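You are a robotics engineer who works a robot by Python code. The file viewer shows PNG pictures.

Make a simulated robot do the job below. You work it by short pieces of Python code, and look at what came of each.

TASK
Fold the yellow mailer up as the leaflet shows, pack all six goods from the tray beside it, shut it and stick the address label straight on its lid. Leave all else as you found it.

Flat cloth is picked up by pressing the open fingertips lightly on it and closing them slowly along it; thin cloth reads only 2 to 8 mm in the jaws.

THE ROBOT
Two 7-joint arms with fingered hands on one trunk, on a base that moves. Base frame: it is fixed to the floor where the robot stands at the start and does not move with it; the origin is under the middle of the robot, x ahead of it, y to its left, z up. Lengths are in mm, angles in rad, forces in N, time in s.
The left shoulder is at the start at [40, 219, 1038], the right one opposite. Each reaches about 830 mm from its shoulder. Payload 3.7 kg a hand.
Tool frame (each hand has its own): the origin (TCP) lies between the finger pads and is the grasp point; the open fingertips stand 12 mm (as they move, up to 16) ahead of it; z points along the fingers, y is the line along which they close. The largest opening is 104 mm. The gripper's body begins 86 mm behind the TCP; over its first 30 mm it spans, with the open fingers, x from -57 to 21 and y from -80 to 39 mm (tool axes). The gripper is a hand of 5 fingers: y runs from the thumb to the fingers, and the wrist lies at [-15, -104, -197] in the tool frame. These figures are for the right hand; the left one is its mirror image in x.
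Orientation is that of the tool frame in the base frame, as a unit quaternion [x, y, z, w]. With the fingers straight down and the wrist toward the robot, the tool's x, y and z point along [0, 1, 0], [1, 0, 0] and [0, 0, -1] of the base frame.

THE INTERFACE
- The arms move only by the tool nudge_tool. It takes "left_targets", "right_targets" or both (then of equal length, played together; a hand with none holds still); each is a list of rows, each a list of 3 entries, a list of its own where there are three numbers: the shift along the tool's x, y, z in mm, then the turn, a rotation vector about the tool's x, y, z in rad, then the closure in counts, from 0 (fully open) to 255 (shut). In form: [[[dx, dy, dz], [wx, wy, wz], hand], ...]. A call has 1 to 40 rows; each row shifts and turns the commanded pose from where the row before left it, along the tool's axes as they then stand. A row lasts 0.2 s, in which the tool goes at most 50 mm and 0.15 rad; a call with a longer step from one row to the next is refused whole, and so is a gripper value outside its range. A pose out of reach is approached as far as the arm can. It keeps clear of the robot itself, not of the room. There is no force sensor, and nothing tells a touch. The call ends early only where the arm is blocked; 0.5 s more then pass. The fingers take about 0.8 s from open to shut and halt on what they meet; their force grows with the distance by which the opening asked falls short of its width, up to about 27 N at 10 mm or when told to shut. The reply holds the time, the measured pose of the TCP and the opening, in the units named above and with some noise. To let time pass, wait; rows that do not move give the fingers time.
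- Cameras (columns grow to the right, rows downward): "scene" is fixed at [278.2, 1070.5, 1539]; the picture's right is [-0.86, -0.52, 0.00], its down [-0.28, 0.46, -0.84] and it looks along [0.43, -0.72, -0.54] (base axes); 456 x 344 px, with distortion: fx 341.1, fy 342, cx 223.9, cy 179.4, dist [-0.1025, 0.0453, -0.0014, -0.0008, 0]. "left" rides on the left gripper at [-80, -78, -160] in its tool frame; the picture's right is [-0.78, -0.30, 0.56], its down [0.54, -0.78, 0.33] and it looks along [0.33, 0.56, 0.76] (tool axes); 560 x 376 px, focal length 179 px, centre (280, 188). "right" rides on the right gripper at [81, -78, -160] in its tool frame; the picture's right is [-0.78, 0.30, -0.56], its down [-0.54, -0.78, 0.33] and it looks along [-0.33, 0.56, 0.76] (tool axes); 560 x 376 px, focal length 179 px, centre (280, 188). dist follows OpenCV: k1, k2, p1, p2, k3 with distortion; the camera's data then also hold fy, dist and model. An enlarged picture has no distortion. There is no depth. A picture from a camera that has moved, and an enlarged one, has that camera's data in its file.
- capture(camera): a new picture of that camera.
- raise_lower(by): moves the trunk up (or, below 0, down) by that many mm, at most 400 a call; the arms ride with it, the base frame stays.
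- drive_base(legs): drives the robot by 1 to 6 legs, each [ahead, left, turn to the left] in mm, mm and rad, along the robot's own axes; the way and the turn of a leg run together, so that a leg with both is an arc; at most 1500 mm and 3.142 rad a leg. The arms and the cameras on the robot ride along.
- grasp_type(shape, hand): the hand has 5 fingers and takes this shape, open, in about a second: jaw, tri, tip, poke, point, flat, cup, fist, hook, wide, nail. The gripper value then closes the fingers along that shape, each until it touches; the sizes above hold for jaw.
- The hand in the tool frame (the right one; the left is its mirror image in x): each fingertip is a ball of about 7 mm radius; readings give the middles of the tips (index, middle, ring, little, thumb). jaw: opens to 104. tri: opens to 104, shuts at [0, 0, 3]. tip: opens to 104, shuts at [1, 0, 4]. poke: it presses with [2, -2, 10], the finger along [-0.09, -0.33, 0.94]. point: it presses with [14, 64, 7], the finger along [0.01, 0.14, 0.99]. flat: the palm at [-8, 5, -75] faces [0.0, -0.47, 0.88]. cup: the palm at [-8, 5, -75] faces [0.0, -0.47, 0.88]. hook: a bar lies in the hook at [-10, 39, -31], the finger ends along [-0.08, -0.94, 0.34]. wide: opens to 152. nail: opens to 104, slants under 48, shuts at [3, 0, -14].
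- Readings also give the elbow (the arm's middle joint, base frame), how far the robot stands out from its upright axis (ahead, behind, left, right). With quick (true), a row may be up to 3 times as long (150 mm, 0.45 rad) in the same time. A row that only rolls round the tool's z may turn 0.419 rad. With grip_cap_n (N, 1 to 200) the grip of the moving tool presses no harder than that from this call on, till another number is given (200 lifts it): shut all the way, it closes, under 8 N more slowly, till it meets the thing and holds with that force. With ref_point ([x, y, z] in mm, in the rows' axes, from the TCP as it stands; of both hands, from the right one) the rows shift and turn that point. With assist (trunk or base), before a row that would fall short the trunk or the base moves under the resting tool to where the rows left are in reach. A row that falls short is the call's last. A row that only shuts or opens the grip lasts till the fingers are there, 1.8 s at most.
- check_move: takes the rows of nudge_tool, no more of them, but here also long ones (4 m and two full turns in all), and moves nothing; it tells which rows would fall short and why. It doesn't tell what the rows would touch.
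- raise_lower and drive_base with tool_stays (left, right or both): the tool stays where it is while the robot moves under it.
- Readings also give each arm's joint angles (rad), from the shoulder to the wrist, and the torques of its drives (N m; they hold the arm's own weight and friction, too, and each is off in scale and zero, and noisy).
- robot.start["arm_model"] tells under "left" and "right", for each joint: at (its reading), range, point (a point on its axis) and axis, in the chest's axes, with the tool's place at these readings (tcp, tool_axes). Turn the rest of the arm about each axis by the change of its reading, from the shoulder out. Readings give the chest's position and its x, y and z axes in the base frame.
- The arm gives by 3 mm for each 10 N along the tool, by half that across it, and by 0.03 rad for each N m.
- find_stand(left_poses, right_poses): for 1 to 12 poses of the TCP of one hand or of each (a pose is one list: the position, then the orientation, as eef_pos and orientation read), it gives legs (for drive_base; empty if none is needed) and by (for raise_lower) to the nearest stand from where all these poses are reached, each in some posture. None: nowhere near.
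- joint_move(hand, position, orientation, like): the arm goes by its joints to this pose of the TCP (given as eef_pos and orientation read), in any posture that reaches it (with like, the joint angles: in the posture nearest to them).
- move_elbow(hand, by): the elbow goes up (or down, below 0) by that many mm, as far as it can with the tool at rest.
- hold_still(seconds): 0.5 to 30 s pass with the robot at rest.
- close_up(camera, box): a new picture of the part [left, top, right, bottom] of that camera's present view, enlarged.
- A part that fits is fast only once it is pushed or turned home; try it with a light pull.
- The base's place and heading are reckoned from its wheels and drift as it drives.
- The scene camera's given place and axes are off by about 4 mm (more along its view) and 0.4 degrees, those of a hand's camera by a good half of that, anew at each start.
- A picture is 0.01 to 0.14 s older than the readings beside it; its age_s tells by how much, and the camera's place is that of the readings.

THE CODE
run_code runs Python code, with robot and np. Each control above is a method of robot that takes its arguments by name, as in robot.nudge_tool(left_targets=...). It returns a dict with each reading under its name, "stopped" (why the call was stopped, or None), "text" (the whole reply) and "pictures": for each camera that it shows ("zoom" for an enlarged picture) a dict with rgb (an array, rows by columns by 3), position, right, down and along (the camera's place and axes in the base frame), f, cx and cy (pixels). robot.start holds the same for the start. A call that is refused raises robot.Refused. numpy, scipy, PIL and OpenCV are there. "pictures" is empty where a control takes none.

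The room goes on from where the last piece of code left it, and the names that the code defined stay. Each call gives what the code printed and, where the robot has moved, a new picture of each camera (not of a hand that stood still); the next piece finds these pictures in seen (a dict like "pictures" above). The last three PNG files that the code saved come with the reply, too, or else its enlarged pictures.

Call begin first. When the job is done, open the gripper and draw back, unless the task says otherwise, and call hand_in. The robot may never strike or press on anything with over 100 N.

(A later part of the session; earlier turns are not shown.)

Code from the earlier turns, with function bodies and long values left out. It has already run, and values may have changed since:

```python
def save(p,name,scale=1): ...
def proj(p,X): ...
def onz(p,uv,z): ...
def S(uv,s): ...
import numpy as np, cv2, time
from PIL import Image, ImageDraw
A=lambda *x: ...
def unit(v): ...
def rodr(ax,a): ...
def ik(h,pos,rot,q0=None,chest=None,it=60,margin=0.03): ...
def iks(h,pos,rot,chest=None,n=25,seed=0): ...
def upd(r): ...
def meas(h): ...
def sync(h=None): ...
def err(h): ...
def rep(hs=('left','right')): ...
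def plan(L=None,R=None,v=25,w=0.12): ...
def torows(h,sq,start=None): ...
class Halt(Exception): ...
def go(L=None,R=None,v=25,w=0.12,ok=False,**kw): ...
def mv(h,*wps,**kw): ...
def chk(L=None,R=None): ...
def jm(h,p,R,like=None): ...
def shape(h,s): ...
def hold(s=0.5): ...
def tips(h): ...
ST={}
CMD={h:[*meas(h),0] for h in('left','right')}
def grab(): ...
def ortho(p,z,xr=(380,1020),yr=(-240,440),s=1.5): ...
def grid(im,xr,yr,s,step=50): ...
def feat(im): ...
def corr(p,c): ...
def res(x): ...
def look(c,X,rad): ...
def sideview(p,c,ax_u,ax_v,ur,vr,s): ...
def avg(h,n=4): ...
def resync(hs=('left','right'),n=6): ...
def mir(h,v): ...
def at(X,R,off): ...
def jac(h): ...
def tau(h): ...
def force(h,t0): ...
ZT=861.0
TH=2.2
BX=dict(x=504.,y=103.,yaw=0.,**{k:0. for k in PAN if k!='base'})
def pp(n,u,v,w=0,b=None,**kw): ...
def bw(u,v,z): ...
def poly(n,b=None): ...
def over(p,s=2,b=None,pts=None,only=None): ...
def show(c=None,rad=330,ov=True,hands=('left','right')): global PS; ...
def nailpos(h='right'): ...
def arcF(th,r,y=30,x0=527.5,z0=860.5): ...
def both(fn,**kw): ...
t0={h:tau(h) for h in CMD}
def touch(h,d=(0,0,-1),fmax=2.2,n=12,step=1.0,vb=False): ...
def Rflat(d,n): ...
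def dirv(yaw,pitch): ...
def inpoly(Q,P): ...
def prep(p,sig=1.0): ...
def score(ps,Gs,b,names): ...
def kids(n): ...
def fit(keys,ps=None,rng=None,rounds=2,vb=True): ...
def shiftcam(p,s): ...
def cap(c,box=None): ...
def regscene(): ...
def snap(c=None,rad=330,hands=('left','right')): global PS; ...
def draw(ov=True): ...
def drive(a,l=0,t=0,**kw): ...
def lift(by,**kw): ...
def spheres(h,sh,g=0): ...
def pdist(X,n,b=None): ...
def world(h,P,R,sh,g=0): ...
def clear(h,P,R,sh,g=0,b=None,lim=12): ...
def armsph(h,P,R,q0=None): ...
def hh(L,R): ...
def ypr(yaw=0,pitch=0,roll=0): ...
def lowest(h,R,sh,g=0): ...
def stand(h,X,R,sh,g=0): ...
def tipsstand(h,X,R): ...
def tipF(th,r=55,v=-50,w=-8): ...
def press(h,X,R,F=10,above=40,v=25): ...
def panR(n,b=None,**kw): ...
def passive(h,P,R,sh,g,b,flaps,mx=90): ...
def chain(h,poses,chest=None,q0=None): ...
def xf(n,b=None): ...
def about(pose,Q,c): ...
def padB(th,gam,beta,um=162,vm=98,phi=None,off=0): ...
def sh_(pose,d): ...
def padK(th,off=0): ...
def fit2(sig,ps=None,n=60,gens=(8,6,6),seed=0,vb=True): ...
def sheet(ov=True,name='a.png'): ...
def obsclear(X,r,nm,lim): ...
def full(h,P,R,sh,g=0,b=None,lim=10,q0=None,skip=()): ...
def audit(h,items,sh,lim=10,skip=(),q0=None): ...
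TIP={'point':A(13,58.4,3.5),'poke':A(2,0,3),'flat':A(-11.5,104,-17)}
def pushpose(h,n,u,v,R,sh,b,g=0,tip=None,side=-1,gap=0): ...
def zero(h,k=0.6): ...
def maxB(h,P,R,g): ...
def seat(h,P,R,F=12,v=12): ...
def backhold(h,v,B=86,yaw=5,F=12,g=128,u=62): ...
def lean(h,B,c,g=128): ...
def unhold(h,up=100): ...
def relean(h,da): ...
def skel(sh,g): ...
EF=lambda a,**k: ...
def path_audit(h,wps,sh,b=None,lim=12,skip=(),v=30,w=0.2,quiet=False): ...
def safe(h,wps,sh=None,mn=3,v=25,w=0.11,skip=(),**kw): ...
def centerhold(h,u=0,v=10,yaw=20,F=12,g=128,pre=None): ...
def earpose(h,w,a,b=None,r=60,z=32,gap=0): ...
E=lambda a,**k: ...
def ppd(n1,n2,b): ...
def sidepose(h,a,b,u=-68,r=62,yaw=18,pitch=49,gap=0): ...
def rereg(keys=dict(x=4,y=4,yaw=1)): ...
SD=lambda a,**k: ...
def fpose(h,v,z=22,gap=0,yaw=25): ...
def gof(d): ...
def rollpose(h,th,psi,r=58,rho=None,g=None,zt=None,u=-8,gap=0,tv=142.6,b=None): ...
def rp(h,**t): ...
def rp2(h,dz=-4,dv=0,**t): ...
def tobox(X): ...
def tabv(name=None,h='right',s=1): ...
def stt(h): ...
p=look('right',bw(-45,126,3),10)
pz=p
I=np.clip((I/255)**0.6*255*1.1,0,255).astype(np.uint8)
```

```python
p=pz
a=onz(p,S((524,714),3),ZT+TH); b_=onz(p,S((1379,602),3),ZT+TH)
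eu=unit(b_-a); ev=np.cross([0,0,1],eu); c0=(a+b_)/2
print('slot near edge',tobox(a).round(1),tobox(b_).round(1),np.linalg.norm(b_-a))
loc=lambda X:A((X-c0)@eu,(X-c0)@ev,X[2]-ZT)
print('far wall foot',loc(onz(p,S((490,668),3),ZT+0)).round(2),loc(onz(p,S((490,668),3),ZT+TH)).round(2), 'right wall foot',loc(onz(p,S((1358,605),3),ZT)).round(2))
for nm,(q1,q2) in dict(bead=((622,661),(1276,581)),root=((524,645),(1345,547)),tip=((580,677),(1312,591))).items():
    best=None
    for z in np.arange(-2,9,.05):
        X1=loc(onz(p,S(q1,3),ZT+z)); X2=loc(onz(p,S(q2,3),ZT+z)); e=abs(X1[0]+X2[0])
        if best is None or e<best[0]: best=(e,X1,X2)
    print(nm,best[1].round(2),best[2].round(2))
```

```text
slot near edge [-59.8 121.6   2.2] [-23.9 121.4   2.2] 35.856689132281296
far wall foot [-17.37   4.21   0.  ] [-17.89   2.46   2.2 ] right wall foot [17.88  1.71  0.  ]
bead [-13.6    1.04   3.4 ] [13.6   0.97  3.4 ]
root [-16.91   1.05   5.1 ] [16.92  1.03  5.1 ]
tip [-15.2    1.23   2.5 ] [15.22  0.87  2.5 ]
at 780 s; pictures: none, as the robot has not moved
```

```python
mv('left',(bw(-5,130.5,15),ypr(-90,0)),v=2); hold(); stt('left')
unhold('right',up=110)
snap(rad=330); BX.update(oL=90,sL=80,iL=100,eFL=90,eBL=90); fit2(dict(x=3,y=3,yaw=1.2,oL=1.5,B=1.5,F=1.5)); sheet(True,'a.png')
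Lp=(*meas('left'),'jaw',230)
for yaw in(-10,10,30,50):
  for pitch in(15,30):
    for u in(-58,-68):
        R=ypr(yaw,pitch); P=at(bw(u,127.5,82+7),R,TIP['poke']); q,e,m,o=full('right',P,R,'poke',0,lim=12)
        print(yaw,pitch,u,'e%.3f m%.2f'%(e,m),hh(Lp,(P,R,'poke',0)),o)
```

```text
12.4 [[-6.3, 12.7, 3.1], [10.4, 12.9, 2.0], [-1.1, -6.3, 1.1]] [0.4 0.  4.9] [ 0.1 -0.  -0.1] [-2.9  6.2  5.6]
{'x': 519.0, 'y': 91.4, 'yaw': -1.2, 'oL': 90.3, 'B': 84.1, 'F': 85.1}
-10 15 -58 e0.000 m0.06 (13, 'palm', 'middle1') {'eFL': (5, 'index3'), 'oL': (2, 'index3'), 'sL': (0, 'index3'), 'iL': (0, 'index3')}
-10 15 -68 e0.000 m0.06 (21, 'palm', 'middle1') {'eFL': (6, 'index3'), 'oL': (2, 'index3'), 'sL': (0, 'index3'), 'iL': (0, 'index3')}
-10 30 -58 e0.000 m0.04 (22, 'palm', 'index2') {'eFL': (5, 'index3'), 'oL': (2, 'index3'), 'sL': (0, 'index3'), 'iL': (0, 'index3')}
-10 30 -68 e0.000 m0.06 (32, 'palm', 'index2') {'eFL': (6, 'index3'), 'oL': (2, 'index3'), 'sL': (0, 'index3'), 'iL': (0, 'index3')}
10 15 -58 e0.000 m0.24 (8, 'palm', 'middle1') {'eFL': (5, 'index3'), 'oL': (2, 'index3'), 'sL': (0, 'index3'), 'iL': (0, 'index3')}
10 15 -68 e0.000 m0.21 (15, 'palm', 'middle1') {'eFL': (6, 'index3'), 'oL': (2, 'index3'), 'sL': (0, 'index3'), 'iL': (0, 'index3')}
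10 30 -58 e0.001 m0.27 (19, 'palm', 'middle1') {'eFL': (5, 'index3'), 'oL': (2, 'index3'), 'sL': (0, 'index3'), 'iL': (0, 'index3')}
10 30 -68 e0.001 m0.24 (27, 'palm', 'middle1') {'eFL': (6, 'index3'), 'oL': (2, 'index3'), 'sL': (0, 'index3'), 'iL': (0, 'index3')}
30 15 -58 e0.000 m0.54 (4, 'palm', 'middle1') {'eFL': (5, 'index3'), 'oL': (2, 'index3'), 'sL': (0, 'index3'), 'iL': (0, 'index3')}
30 15 -68 e0.000 m0.52 (12, 'palm', 'middle1') {'eFL': (6, 'index3'), 'oL': (2, 'index3'), 'sL': (0, 'index3'), 'iL': (0, 'index3')}
30 30 -58 e0.000 m0.48 (16, 'palm', 'middle1') {'eFL': (5, 'index3'), 'oL': (2, 'index3'), 'sL': (0, 'index3'), 'iL': (0, 'index3')}
30 30 -68 e0.000 m0.45 (24, 'palm', 'middle1') {'eFL': (6, 'index3'), 'oL': (2, 'index3'), 'sL': (0, 'index3'), 'iL': (0, 'index3')}
50 15 -58 e0.000 m0.62 (2, 'palm', 'middle1') {'eFL': (5, 'index3'), 'oL': (2, 'index3'), 'sL': (0, 'index3'), 'iL': (0, 'index3')}
50 15 -68 e0.000 m0.59 (8, 'palm', 'ring1') {'eFL': (6, 'index3'), 'oL': (2, 'index3'), 'sL': (0, 'index3'), 'iL': (0, 'index3')}
50 30 -58 e0.001 m0.51 (13, 'palm', 'ring1') {'eFL': (5, 'index3'), 'oL': (2, 'index3'), 'sL': (0, 'index3'), 'iL': (0, 'index3')}
50 30 -68 e0.001 m0.48 (19, 'palm', 'ring1') {'eFL': (6, 'index3'), 'oL': (2, 'index3'), 'sL': (0, 'index3'), 'iL': (0, 'index3')}
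at 785 s; pictures: scene, right, a.png
```

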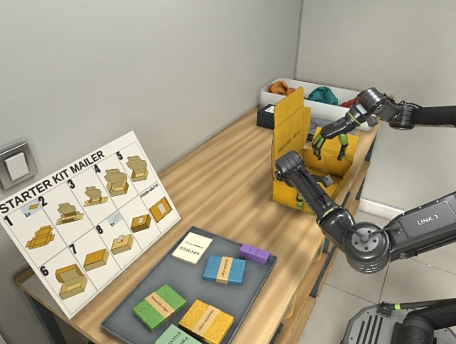

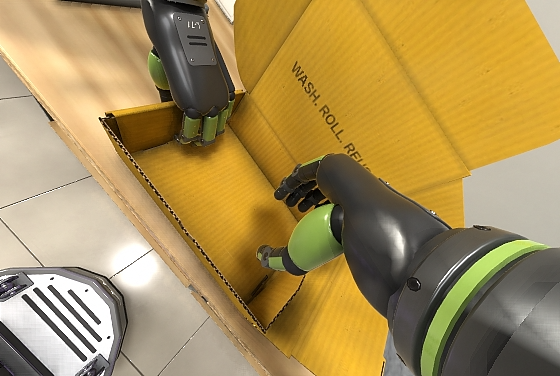

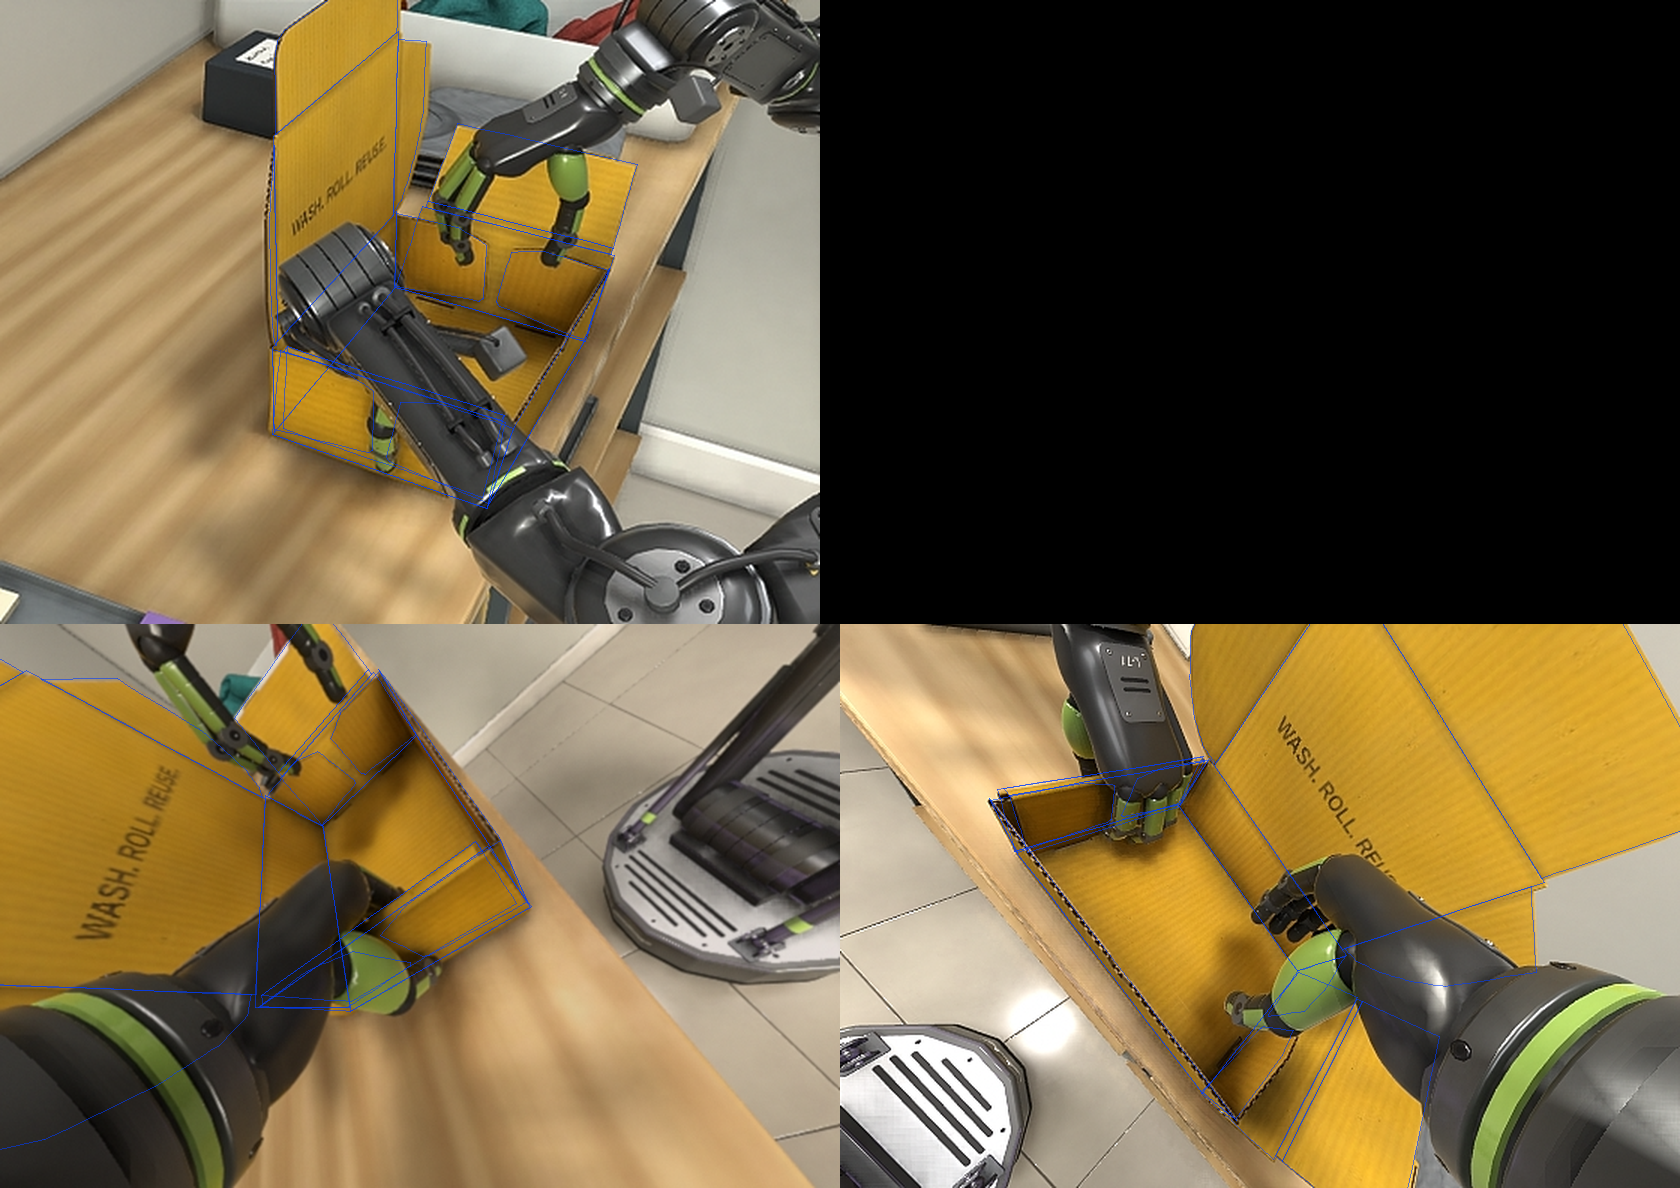

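```python
shape('right','poke')
R=ypr(30,25); Pk=at(bw(-63,127,82+7),R,TIP['poke'])
wps=[(bw(-70,30,150),R,0),(Pk+A(-8,-25,40),R),(Pk+A(0,0,8),R)]
seq=plan(R=wps,v=20)['right']; print(min(hh(Lp,(P,Q,'poke',0))[0] for P,Q,g in seq))
safe('right',wps,v=18); zero('right'); mv('right',(Pk+A(0,0,5),R),v=3); hold(); rep(); print(tobox(tips('right')[0]).round(1),ST['right_fingertips'][0])
p=look('left',bw(-63,128,84),28); over(p,2,only=['sL','oL'],pts=[tips('right')[0]]).save('a.png')
p=look('right',bw(-55,128,50),70); over(p,2,only=['sL'],pts=[tips('right')[0]]).save('b.png')
```

```text
20
right path: ikerr 0.000 margin 0.21 {'oL': (10, 'index3'), 'sL': (8, 'index3'), 'iL': (8, 'index3')}
L [513.1 224.6 879.1] err [ 2.8 -0.5  3.1] [-0.2  0.  -0.3] w 13.1 q [ 1.    0.58 -0.95  1.42  1.58 -1.38 -0.96]
R [458.6 216.3 956.7] err [ 0.2 -1.  -1. ] [-0.1  0.1 -0.1] w 0.0 q [ 0.95  0.2  -1.27  2.04  0.11 -1.41  1.03]
[-62.9 127.3  92.8] [3.2, 0.4, 3.4]
at 791 s; pictures: scene, right, a.png, b.png
```

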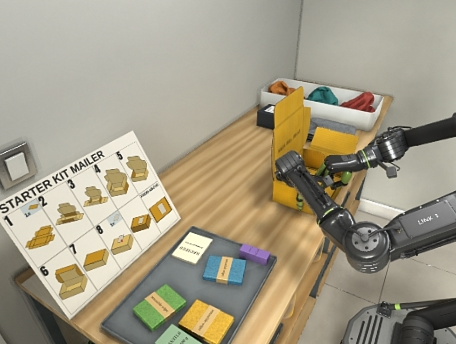

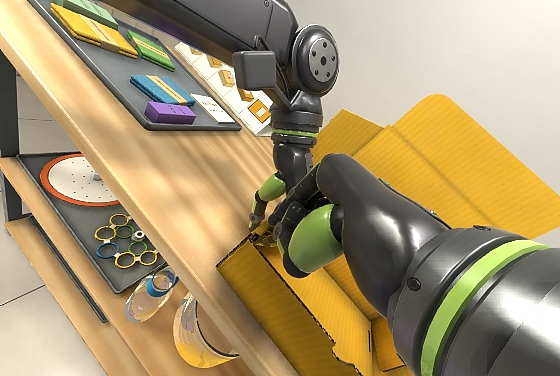

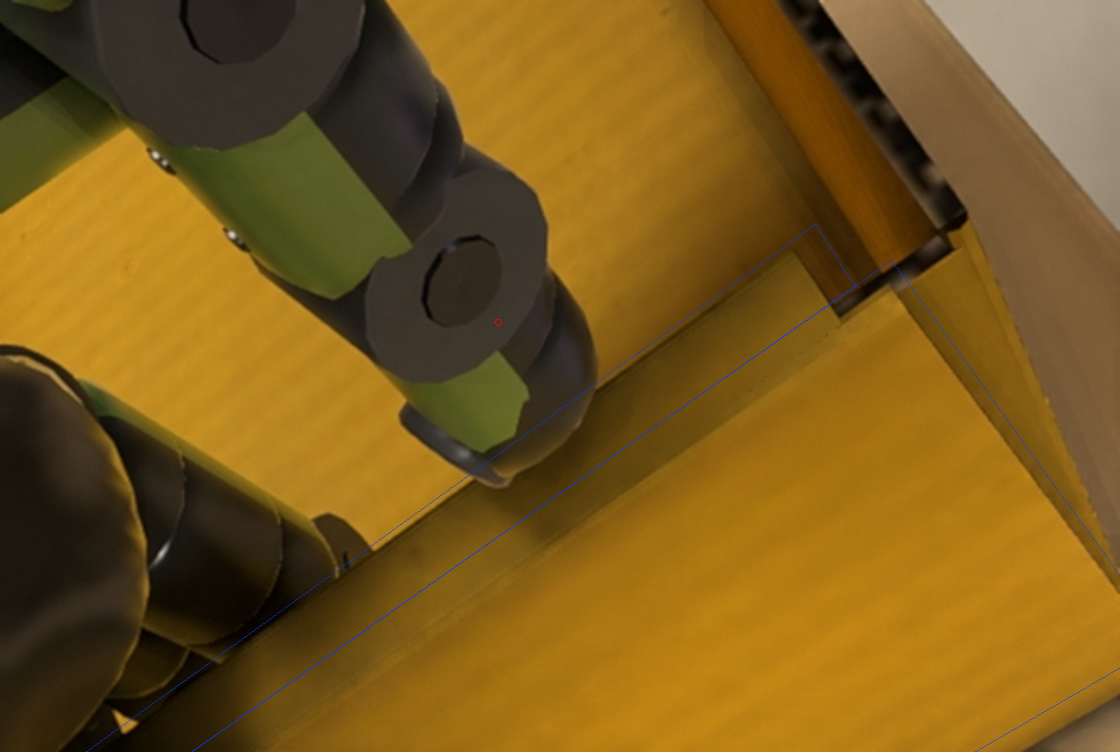

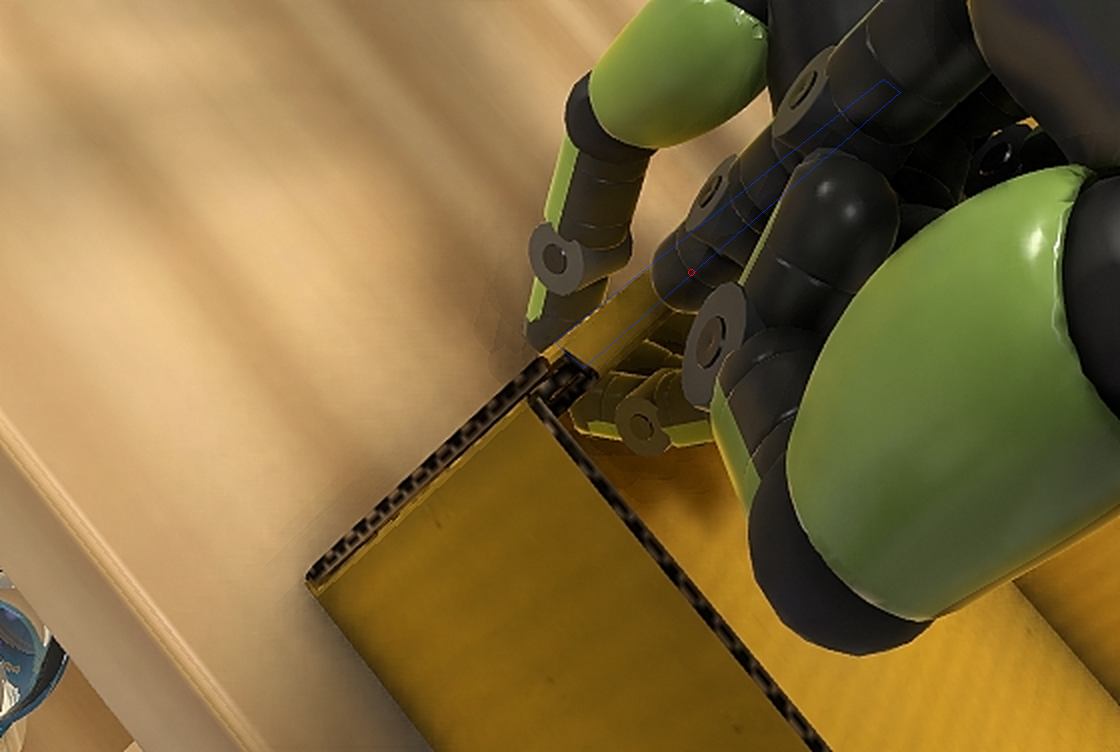

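```python
def prof(h='right',s=1):
    p=look(h,bw(-84,s*130,76),8); I=np.clip((p['rgb']/255)**0.55*255*1.1,0,255).astype(np.uint8)
    u,v=proj(p,bw(-84,s*130,78)[None])[0]; u=int(np.clip(u,90,470)); v=int(np.clip(v,90,286))
    return Image.fromarray(I[v-90:v+90,u-90:u+90]).resize((540,540),Image.LANCZOS)
def row(ims,name):
    W=Image.new('RGB',(sum(i.width for i in ims),max(i.height for i in ims))); x=0
    for i in ims: W.paste(i,(x,0)); x+=i.width
    W.save(name)
ims=[prof()]; t0['right']=tau('right'); t0['left']=tau('left')
mv('right',(Pk+A(0,-0.5,-7),R),v=3); hold(); stt('right'); ims.append(prof())
mv('right',(Pk+A(0,-0.5,-16),R),v=3); hold(); stt('right'); ims.append(prof()); stt('left')
row(ims,'a.png')
p=look('right',bw(-55,128,50),70); save(p,'b.png',2)
```

```text
0.0 [[1.8, 0.3, 3.2], [-8.6, -4.0, -47.2], [6.0, -2.9, -41.3]] [-0.   1.5  5. ] [ 0.2 -0.3 -0.1] [1.8 2.5 9.2]
0.0 [[1.8, 2.1, 2.9], [-8.6, -4.0, -47.2], [6.0, -2.9, -41.3]] [ 0.7  0.4 12.8] [ 0.7 -1.2 -0.1] [ 2.9  2.7 21.2]
13.7 [[-6.3, 12.7, 3.1], [10.6, 13.2, 1.8], [-1.1, -6.3, 1.1]] [ 1.3 -0.7  2.4] [ 0.1 -0.  -0.2] [ 2.4  1.  -1.9]
at 795 s; pictures: scene, right, a.png, b.png
```

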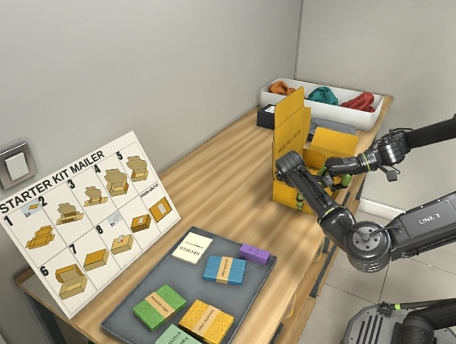

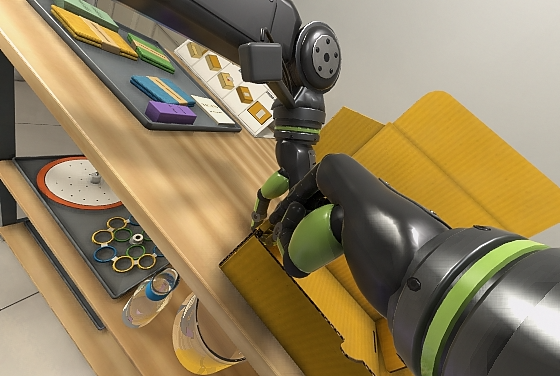

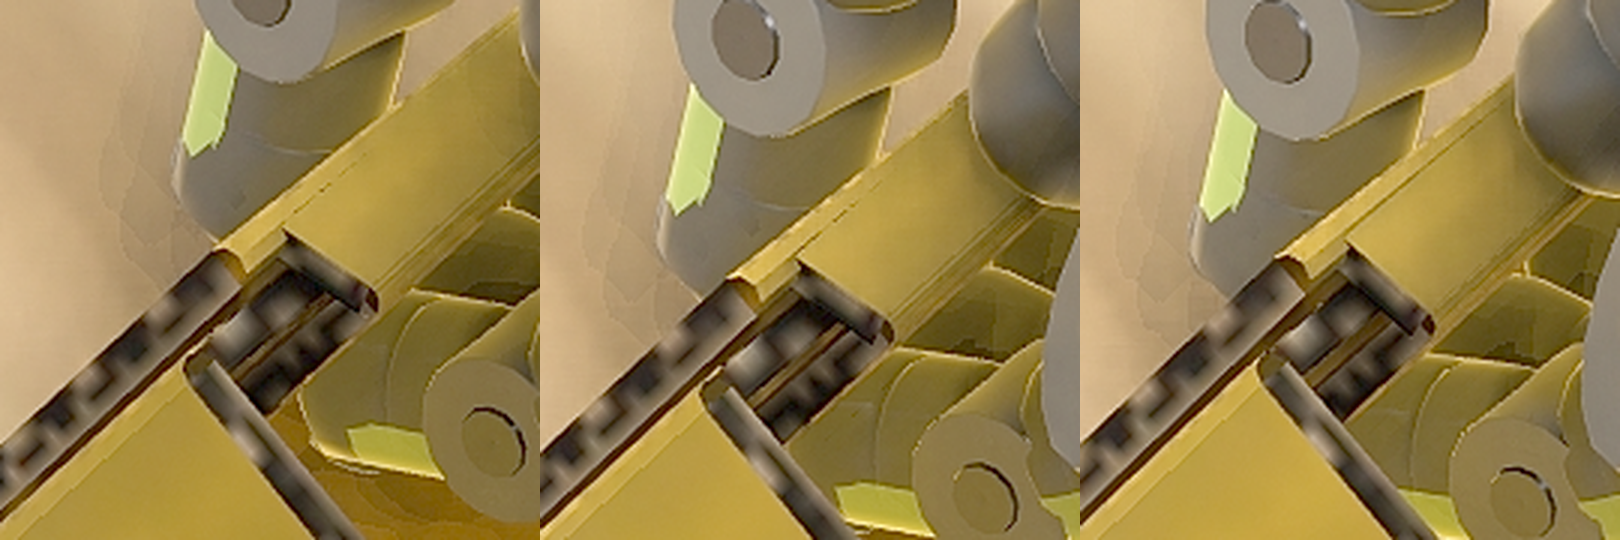

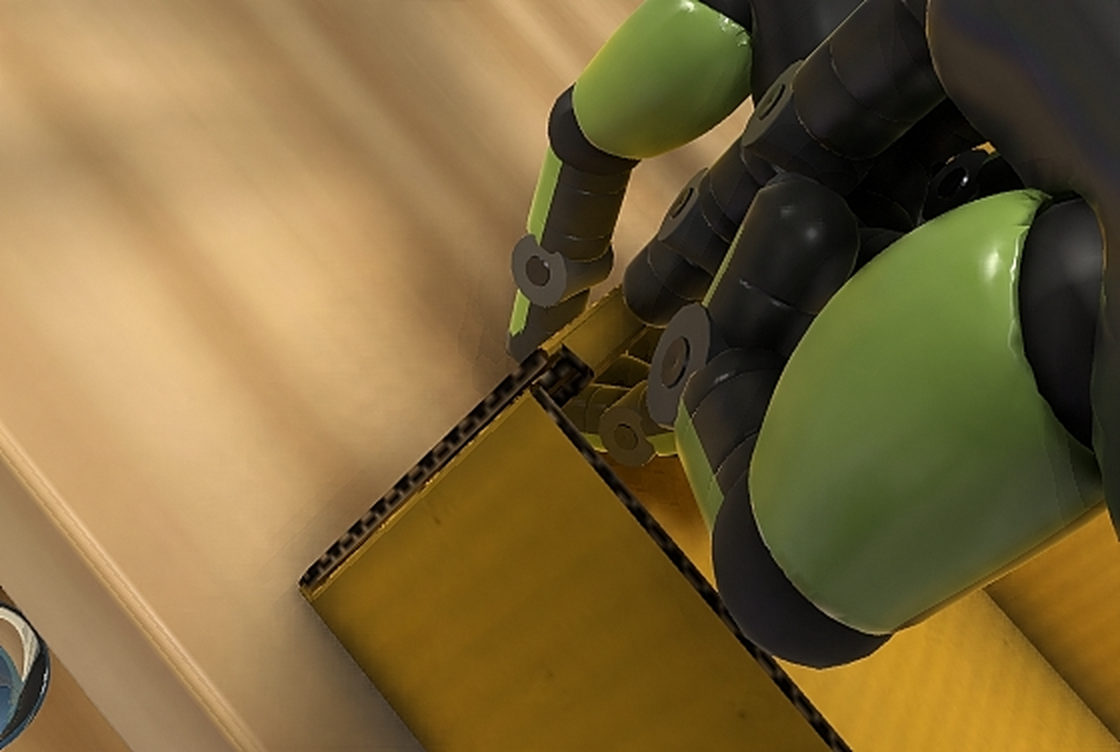

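```python
mv('right',(Pk+A(0,-0.5,-24),R),v=2); hold(); stt('right'); ims=[prof()]
mv('left',(CMD['left'][0]+A(0,0,2),None,222)); hold(); stt('left'); ims.append(prof())
mv('left',(CMD['left'][0]+A(0,0,1),None,185)); hold(); stt('left'); stt('right'); ims.append(prof())
row(ims,'a.png')
p=look('right',bw(-55,128,50),70); save(p,'b.png',2)
```

```text
0.0 [[2.1, 0.8, 2.8], [-8.6, -4.0, -47.2], [6.0, -2.9, -41.3]] [-0.4  1.6 20.3] [ 1.2 -1.8  0. ] [ 7.6  6.1 30.5]
14.4 [[-6.4, 13.4, 2.3], [11.9, 14.6, 2.3], [-0.3, -7.9, 2.3]] [-0.8 -0.4  3.4] [ 0.1 -0.  -0.1] [ 2.4 -0.1 -4.1]
28.5 [[-6.0, 22.3, 4.0], [11.6, 21.6, 3.9], [-0.4, -22.1, 3.0]] [-0.1  0.1  2.4] [ 0.1 -0.  -0.1] [ 0.3  0.6 -4.2]
0.0 [[2.0, -0.2, 3.2], [-8.6, -4.0, -47.2], [6.0, -2.9, -41.3]] [ 0.7  0.3 18.9] [ 1.2 -1.5  0. ] [ 8.   4.1 29.9]
at 800 s; pictures: scene, left, a.png, b.png
```

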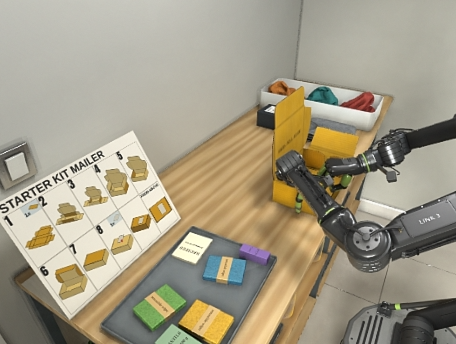

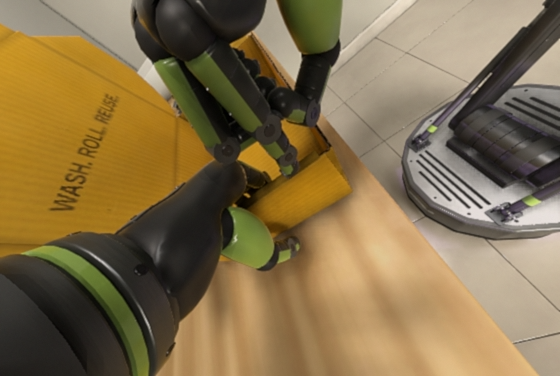

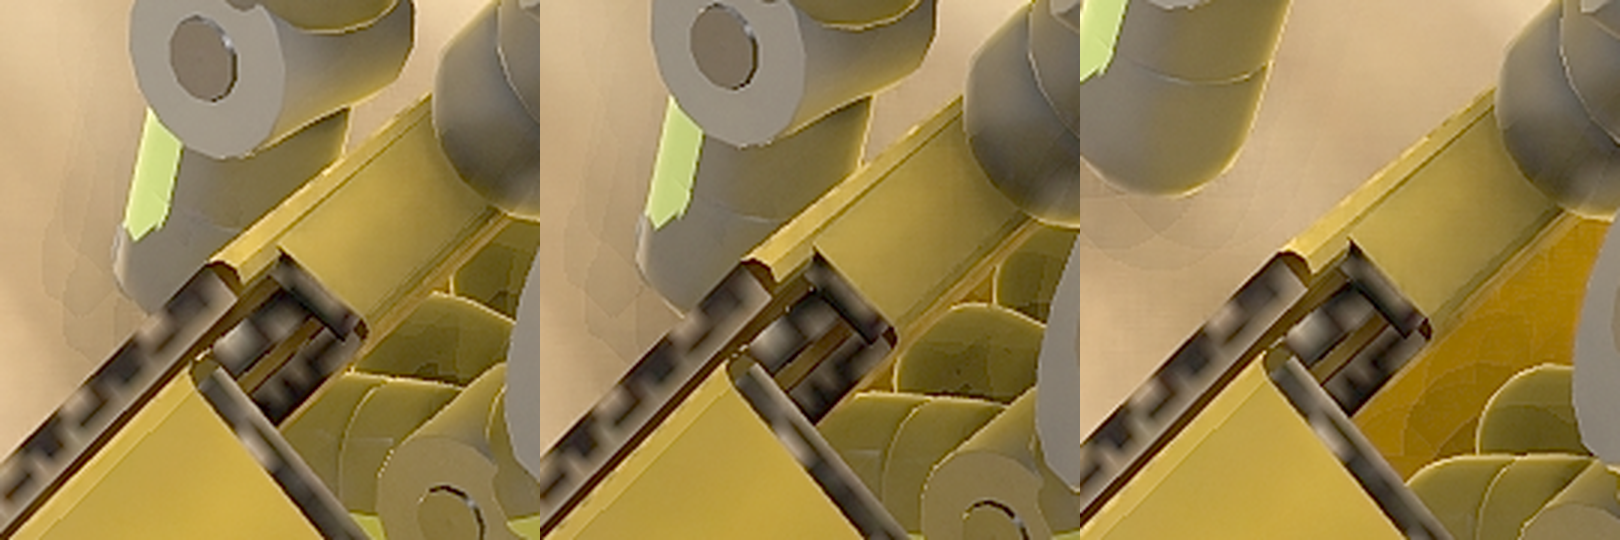

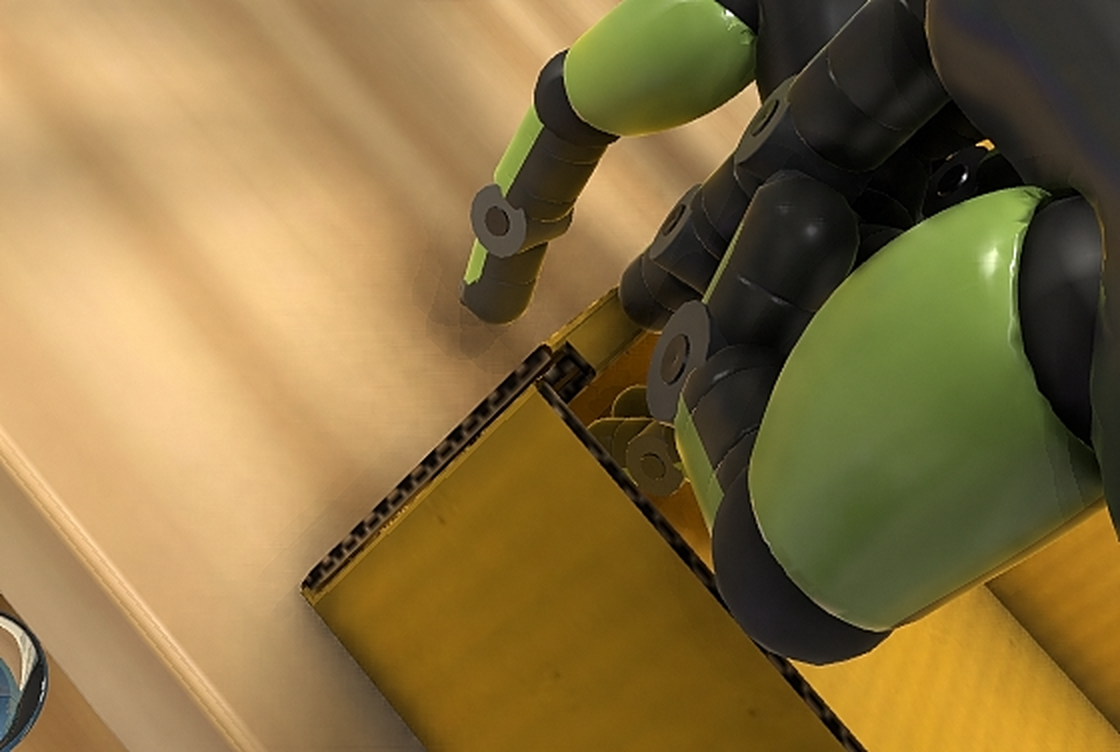

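```python
mv('right',(Pk+A(0,-0.5,-8),R),v=2); mv('right',(Pk+A(0,-0.5,6),R),v=2); hold(1); ims=[prof()]
mv('right',(Pk+A(-8,-25,40),R),(bw(-70,30,150),R),v=18); shape('right','jaw')
safe('right',[(bw(0,-50,110),ypr(25,0),128),(bw(0,-50,40),ypr(25,0),128)],v=20); zero('right')
p=look('right',bw(-45,126,3),28); save(p,'b.png',2); tabv('c.png'); row(ims,'a.png')
```

```text
right path: ikerr 0.000 margin 0.29 {}
at 811 s; pictures: scene, right, b.png, c.png, a.png
```

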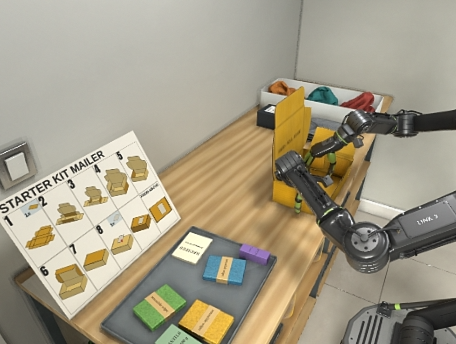

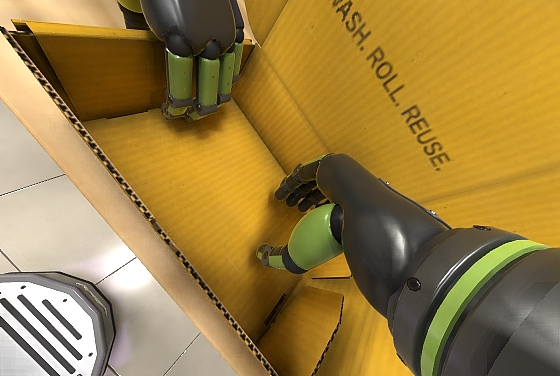

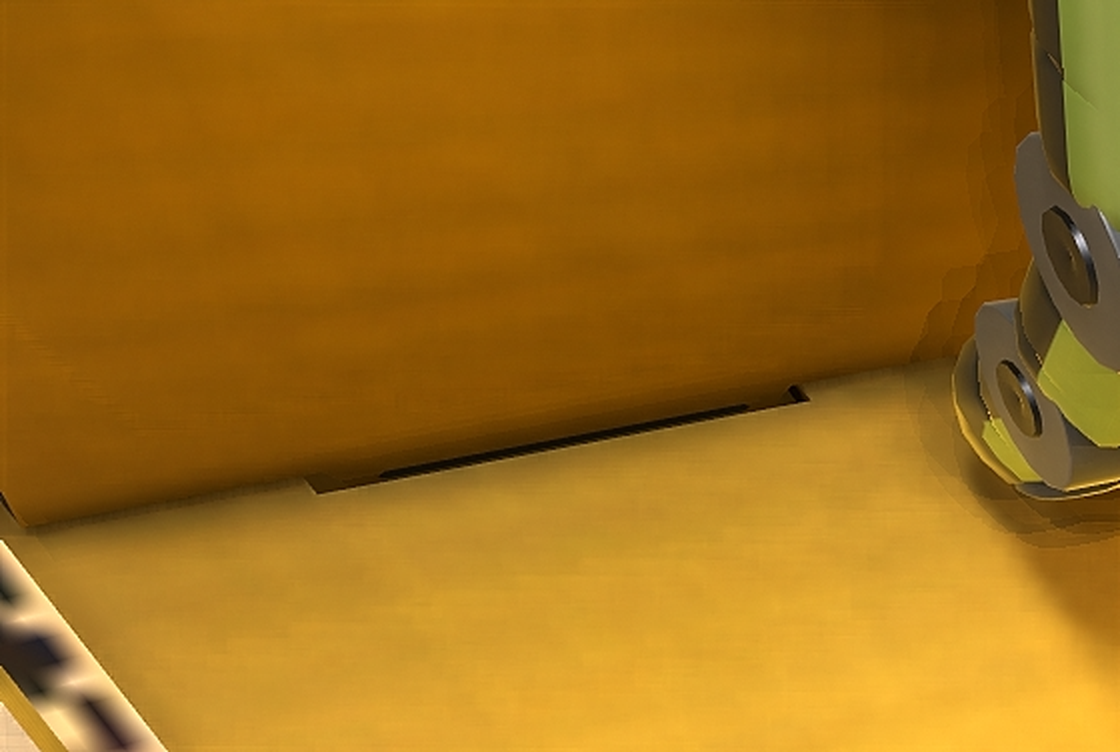

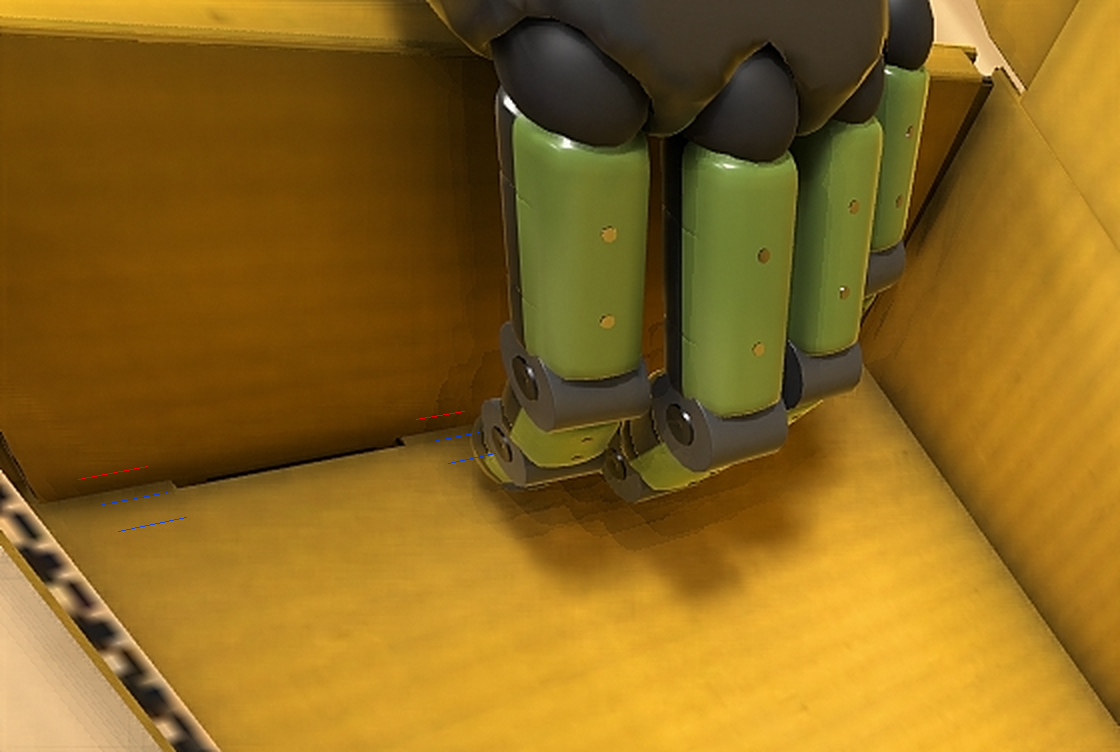

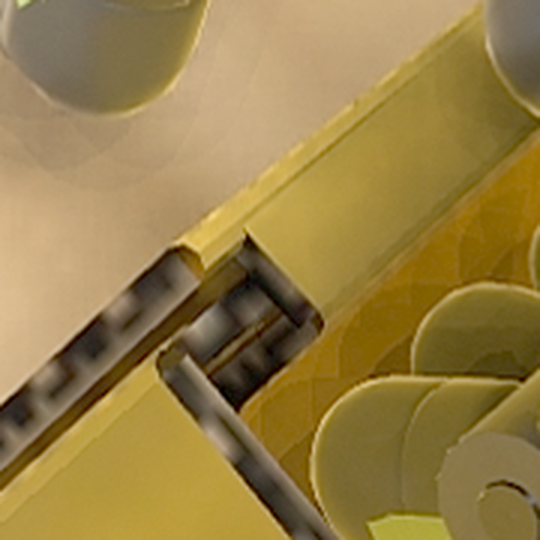

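```python
mv('left',(CMD['left'][0]+A(0,0,4),None,150)); mv('left',(CMD['left'][0]+A(-6,0,100),),v=14); zero('left')
mv('left',(CMD['left'][0]+A(-30,60,60),ypr(-60,0)),v=20)
BX.update(sL=90,iL=90)
p=look('right',bw(45,126,3),28); save(p,'b.png',2); tabv('c.png')
snap(rad=330); fit2(dict(x=2,y=2,yaw=1,oL=1.5,B=1.5,F=1.5,oR=3,wL=5,eFR=3,eBR=3)); sheet(True,'a.png')
```

```text
{'x': 518.3, 'y': 90.8, 'yaw': -0.8, 'oL': 91.9, 'B': 83.9, 'F': 84.6, 'oR': 50.8, 'wL': 22.2, 'eFR': 85.8, 'eBR': 87.3}
at 816 s; pictures: scene, left, b.png, c.png, a.png
```

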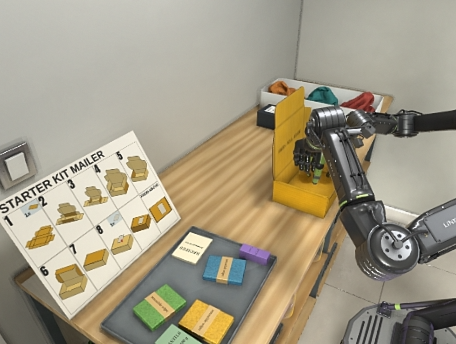

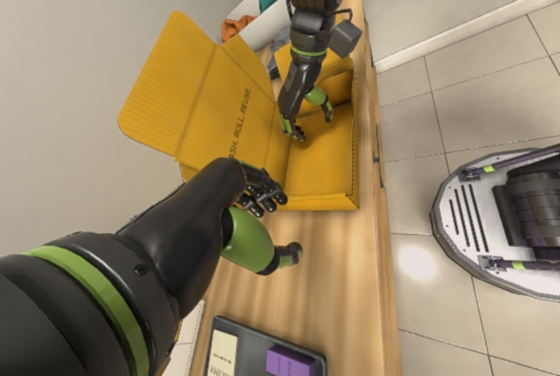

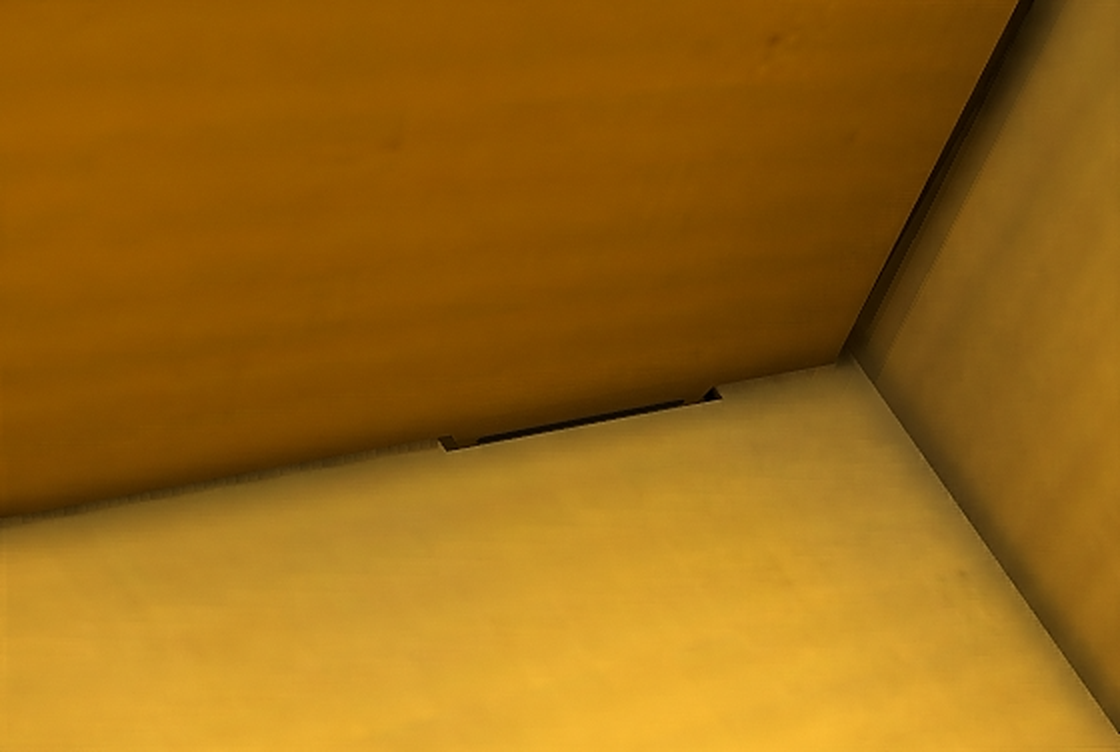

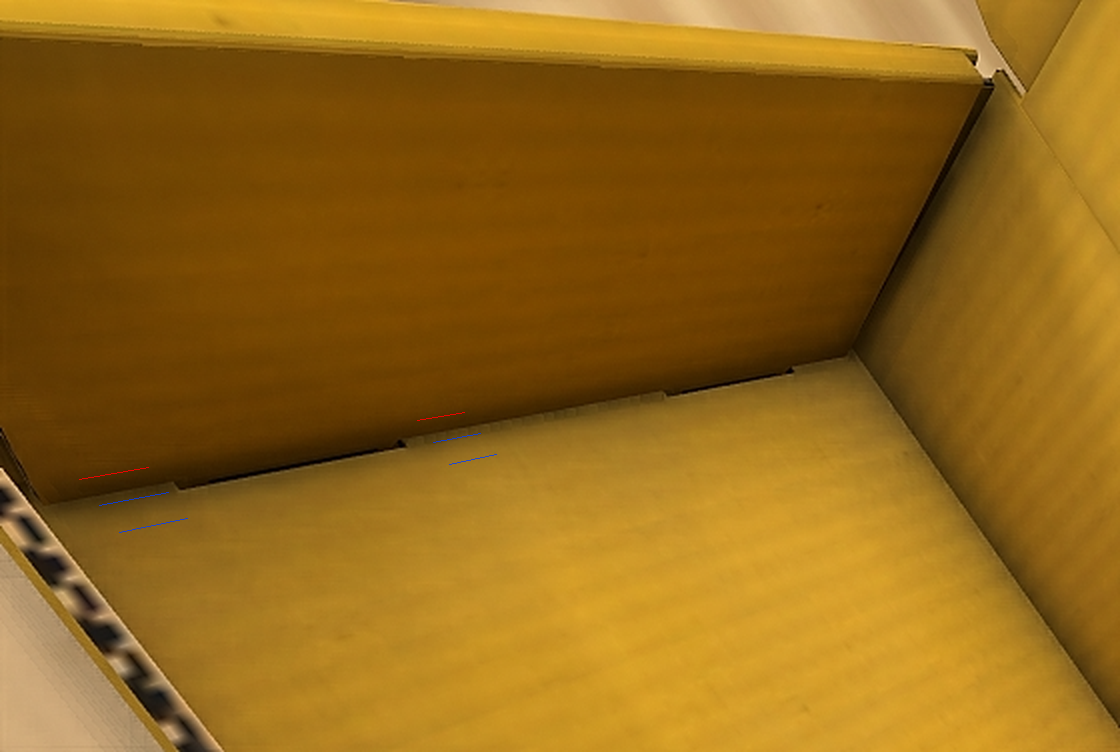

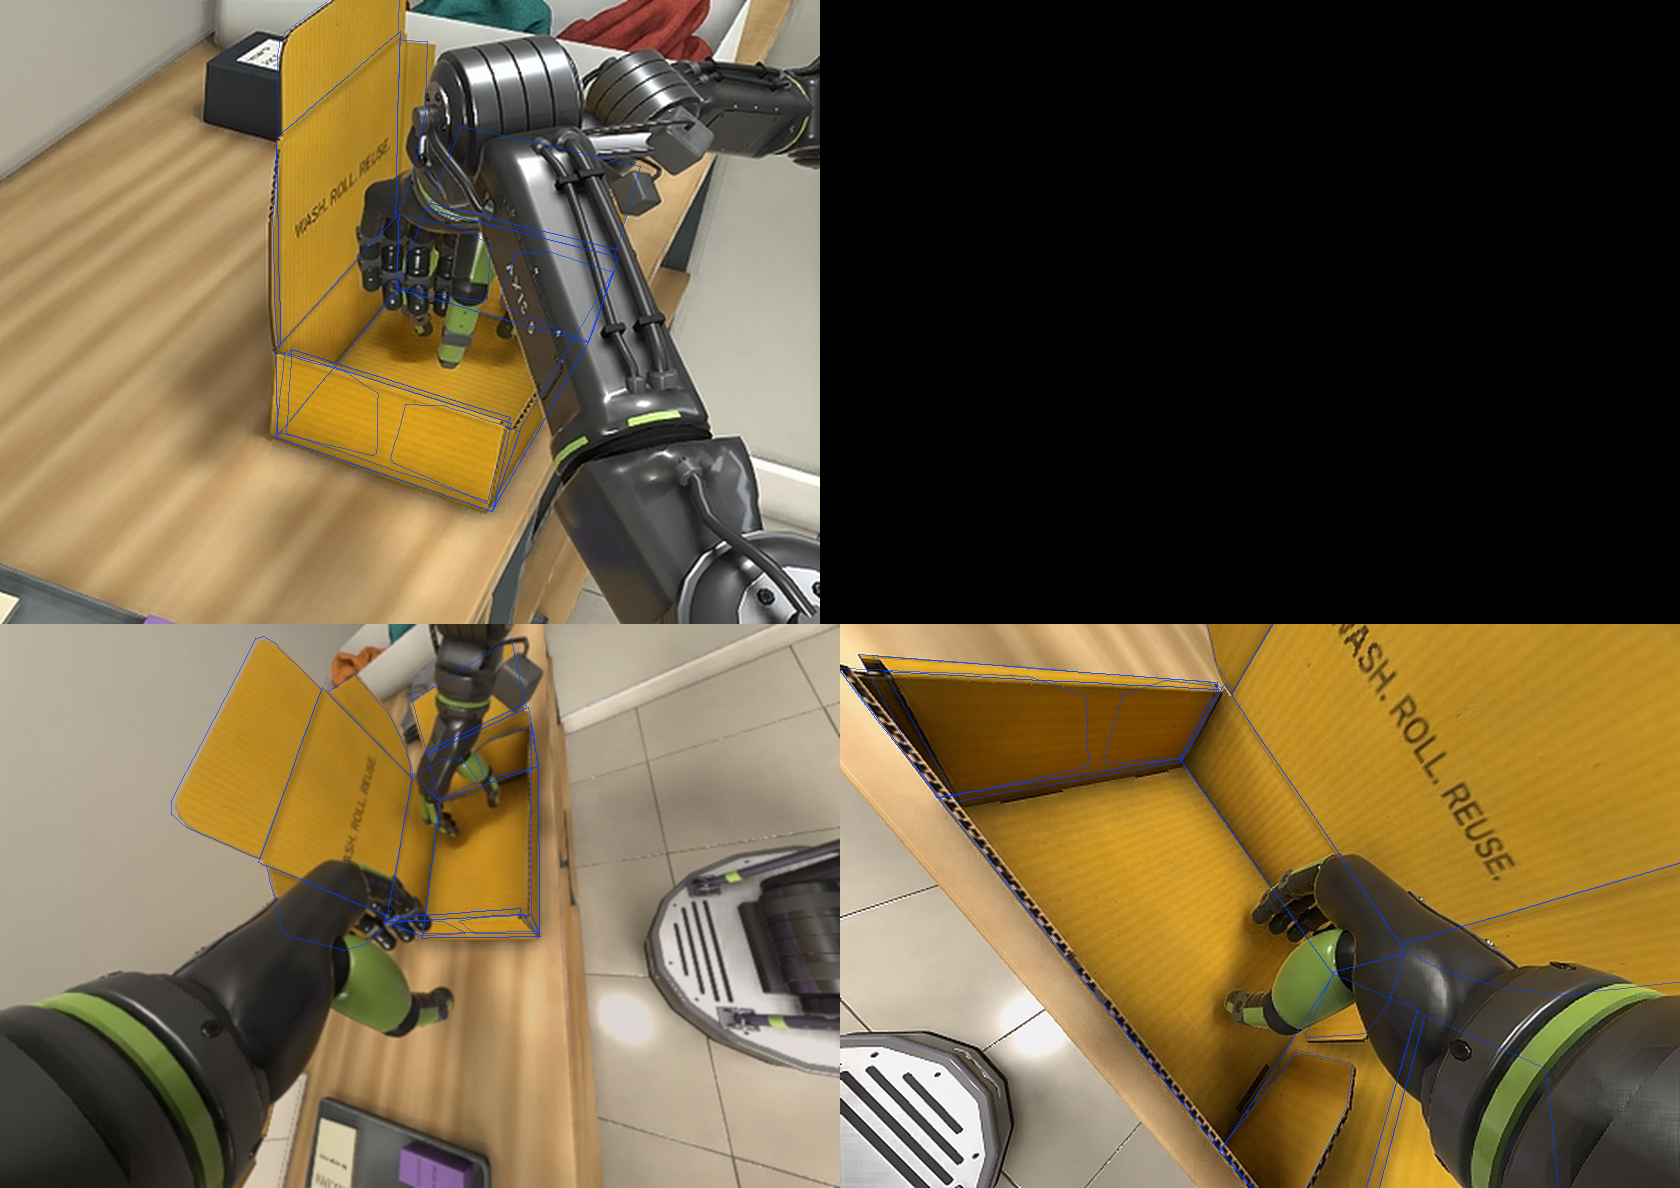

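```python
P,R,g,b,_=rollpose('right',th=51,psi=0,rho=44,g=40,gap=12)
its=[]
for t in [dict(th=51,psi=0,rho=44,g=40,gap=12),dict(th=51,psi=0,rho=44,g=40),dict(th=70,psi=14,rho=42,g=40),dict(th=90,psi=32,rho=38,g=40),dict(th=90,psi=60,rho=38,g=40),dict(th=90,psi=75,rho=36,g=50),dict(th=90,psi=90,zt=46),dict(th=90,psi=140,zt=31)]:
    P_,R_,g_,b,rho=rollpose('right',**t); its.append((f"{t['th']},{t['psi']} P{P_.round(0)} wing{ppd('iR','wR',b)}",P_,R_,g_,b))
audit('right',its,'jaw',lim=12)
wps=[(bw(-15,-50,200),ypr(25,0),128),(bw(-30,-260,240),ypr(70,15),40),(P+A(0,-22,110),R),(P+A(0,-22,40),R),(P,R)]
path_audit('right',wps,'jaw'); print(chk(R=wps))
```

```text
51,0 P[ 506. -189.  929.] wing42.89721222152082 OK m0.30 el0.84 iR:3(middle2) shirts:3(thumb2)
51,0 P[ 506. -179.  937.] wing42.89721222152082 OK m0.33 el0.90 iR:-7(middle2) shirts:14(thumb2)
70,14 P[ 507. -126.  969.] wing12.557050544662022 OK m0.46 el1.16 iR:1(middle3)
90,32 P[508. -60. 973.] wing9.33390531272737 OK m0.55 el1.34 iR:1(middle3)
90,60 P[508. -37. 955.] wing9.211938259090791 OK m0.58 el1.35 iR:1(middle3)
90,75 P[509. -28. 945.] wing9.208654706422308 OK m0.62 el1.36 iR:2(middle3)
90,90 P[509. -20. 936.] wing9.224813698593572 OK m0.67 el1.38 eFR:7(thumb3) oR:4(thumb3) iR:2(middle3)
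90,140 P[509. -24. 905.] wing9.444975878899998 OK m0.80 el1.46 eFR:6(thumb3) oR:3(thumb3) iR:1(index3)
right path: ikerr 0.001 margin 0.16 {'iR': (4, 'middle2'), 'shirts': (3, 'thumb2')}
every row is in reach
right fingertips at the last pose, as now bent (base frame): [[501.0, -162.0, 949.0], [518.0, -162.0, 949.0], [534.0, -165.0, 952.0], [550.0, -172.0, 962.0], [506.0, -211.0, 903.0]]
at 816 s; pictures: scene
```

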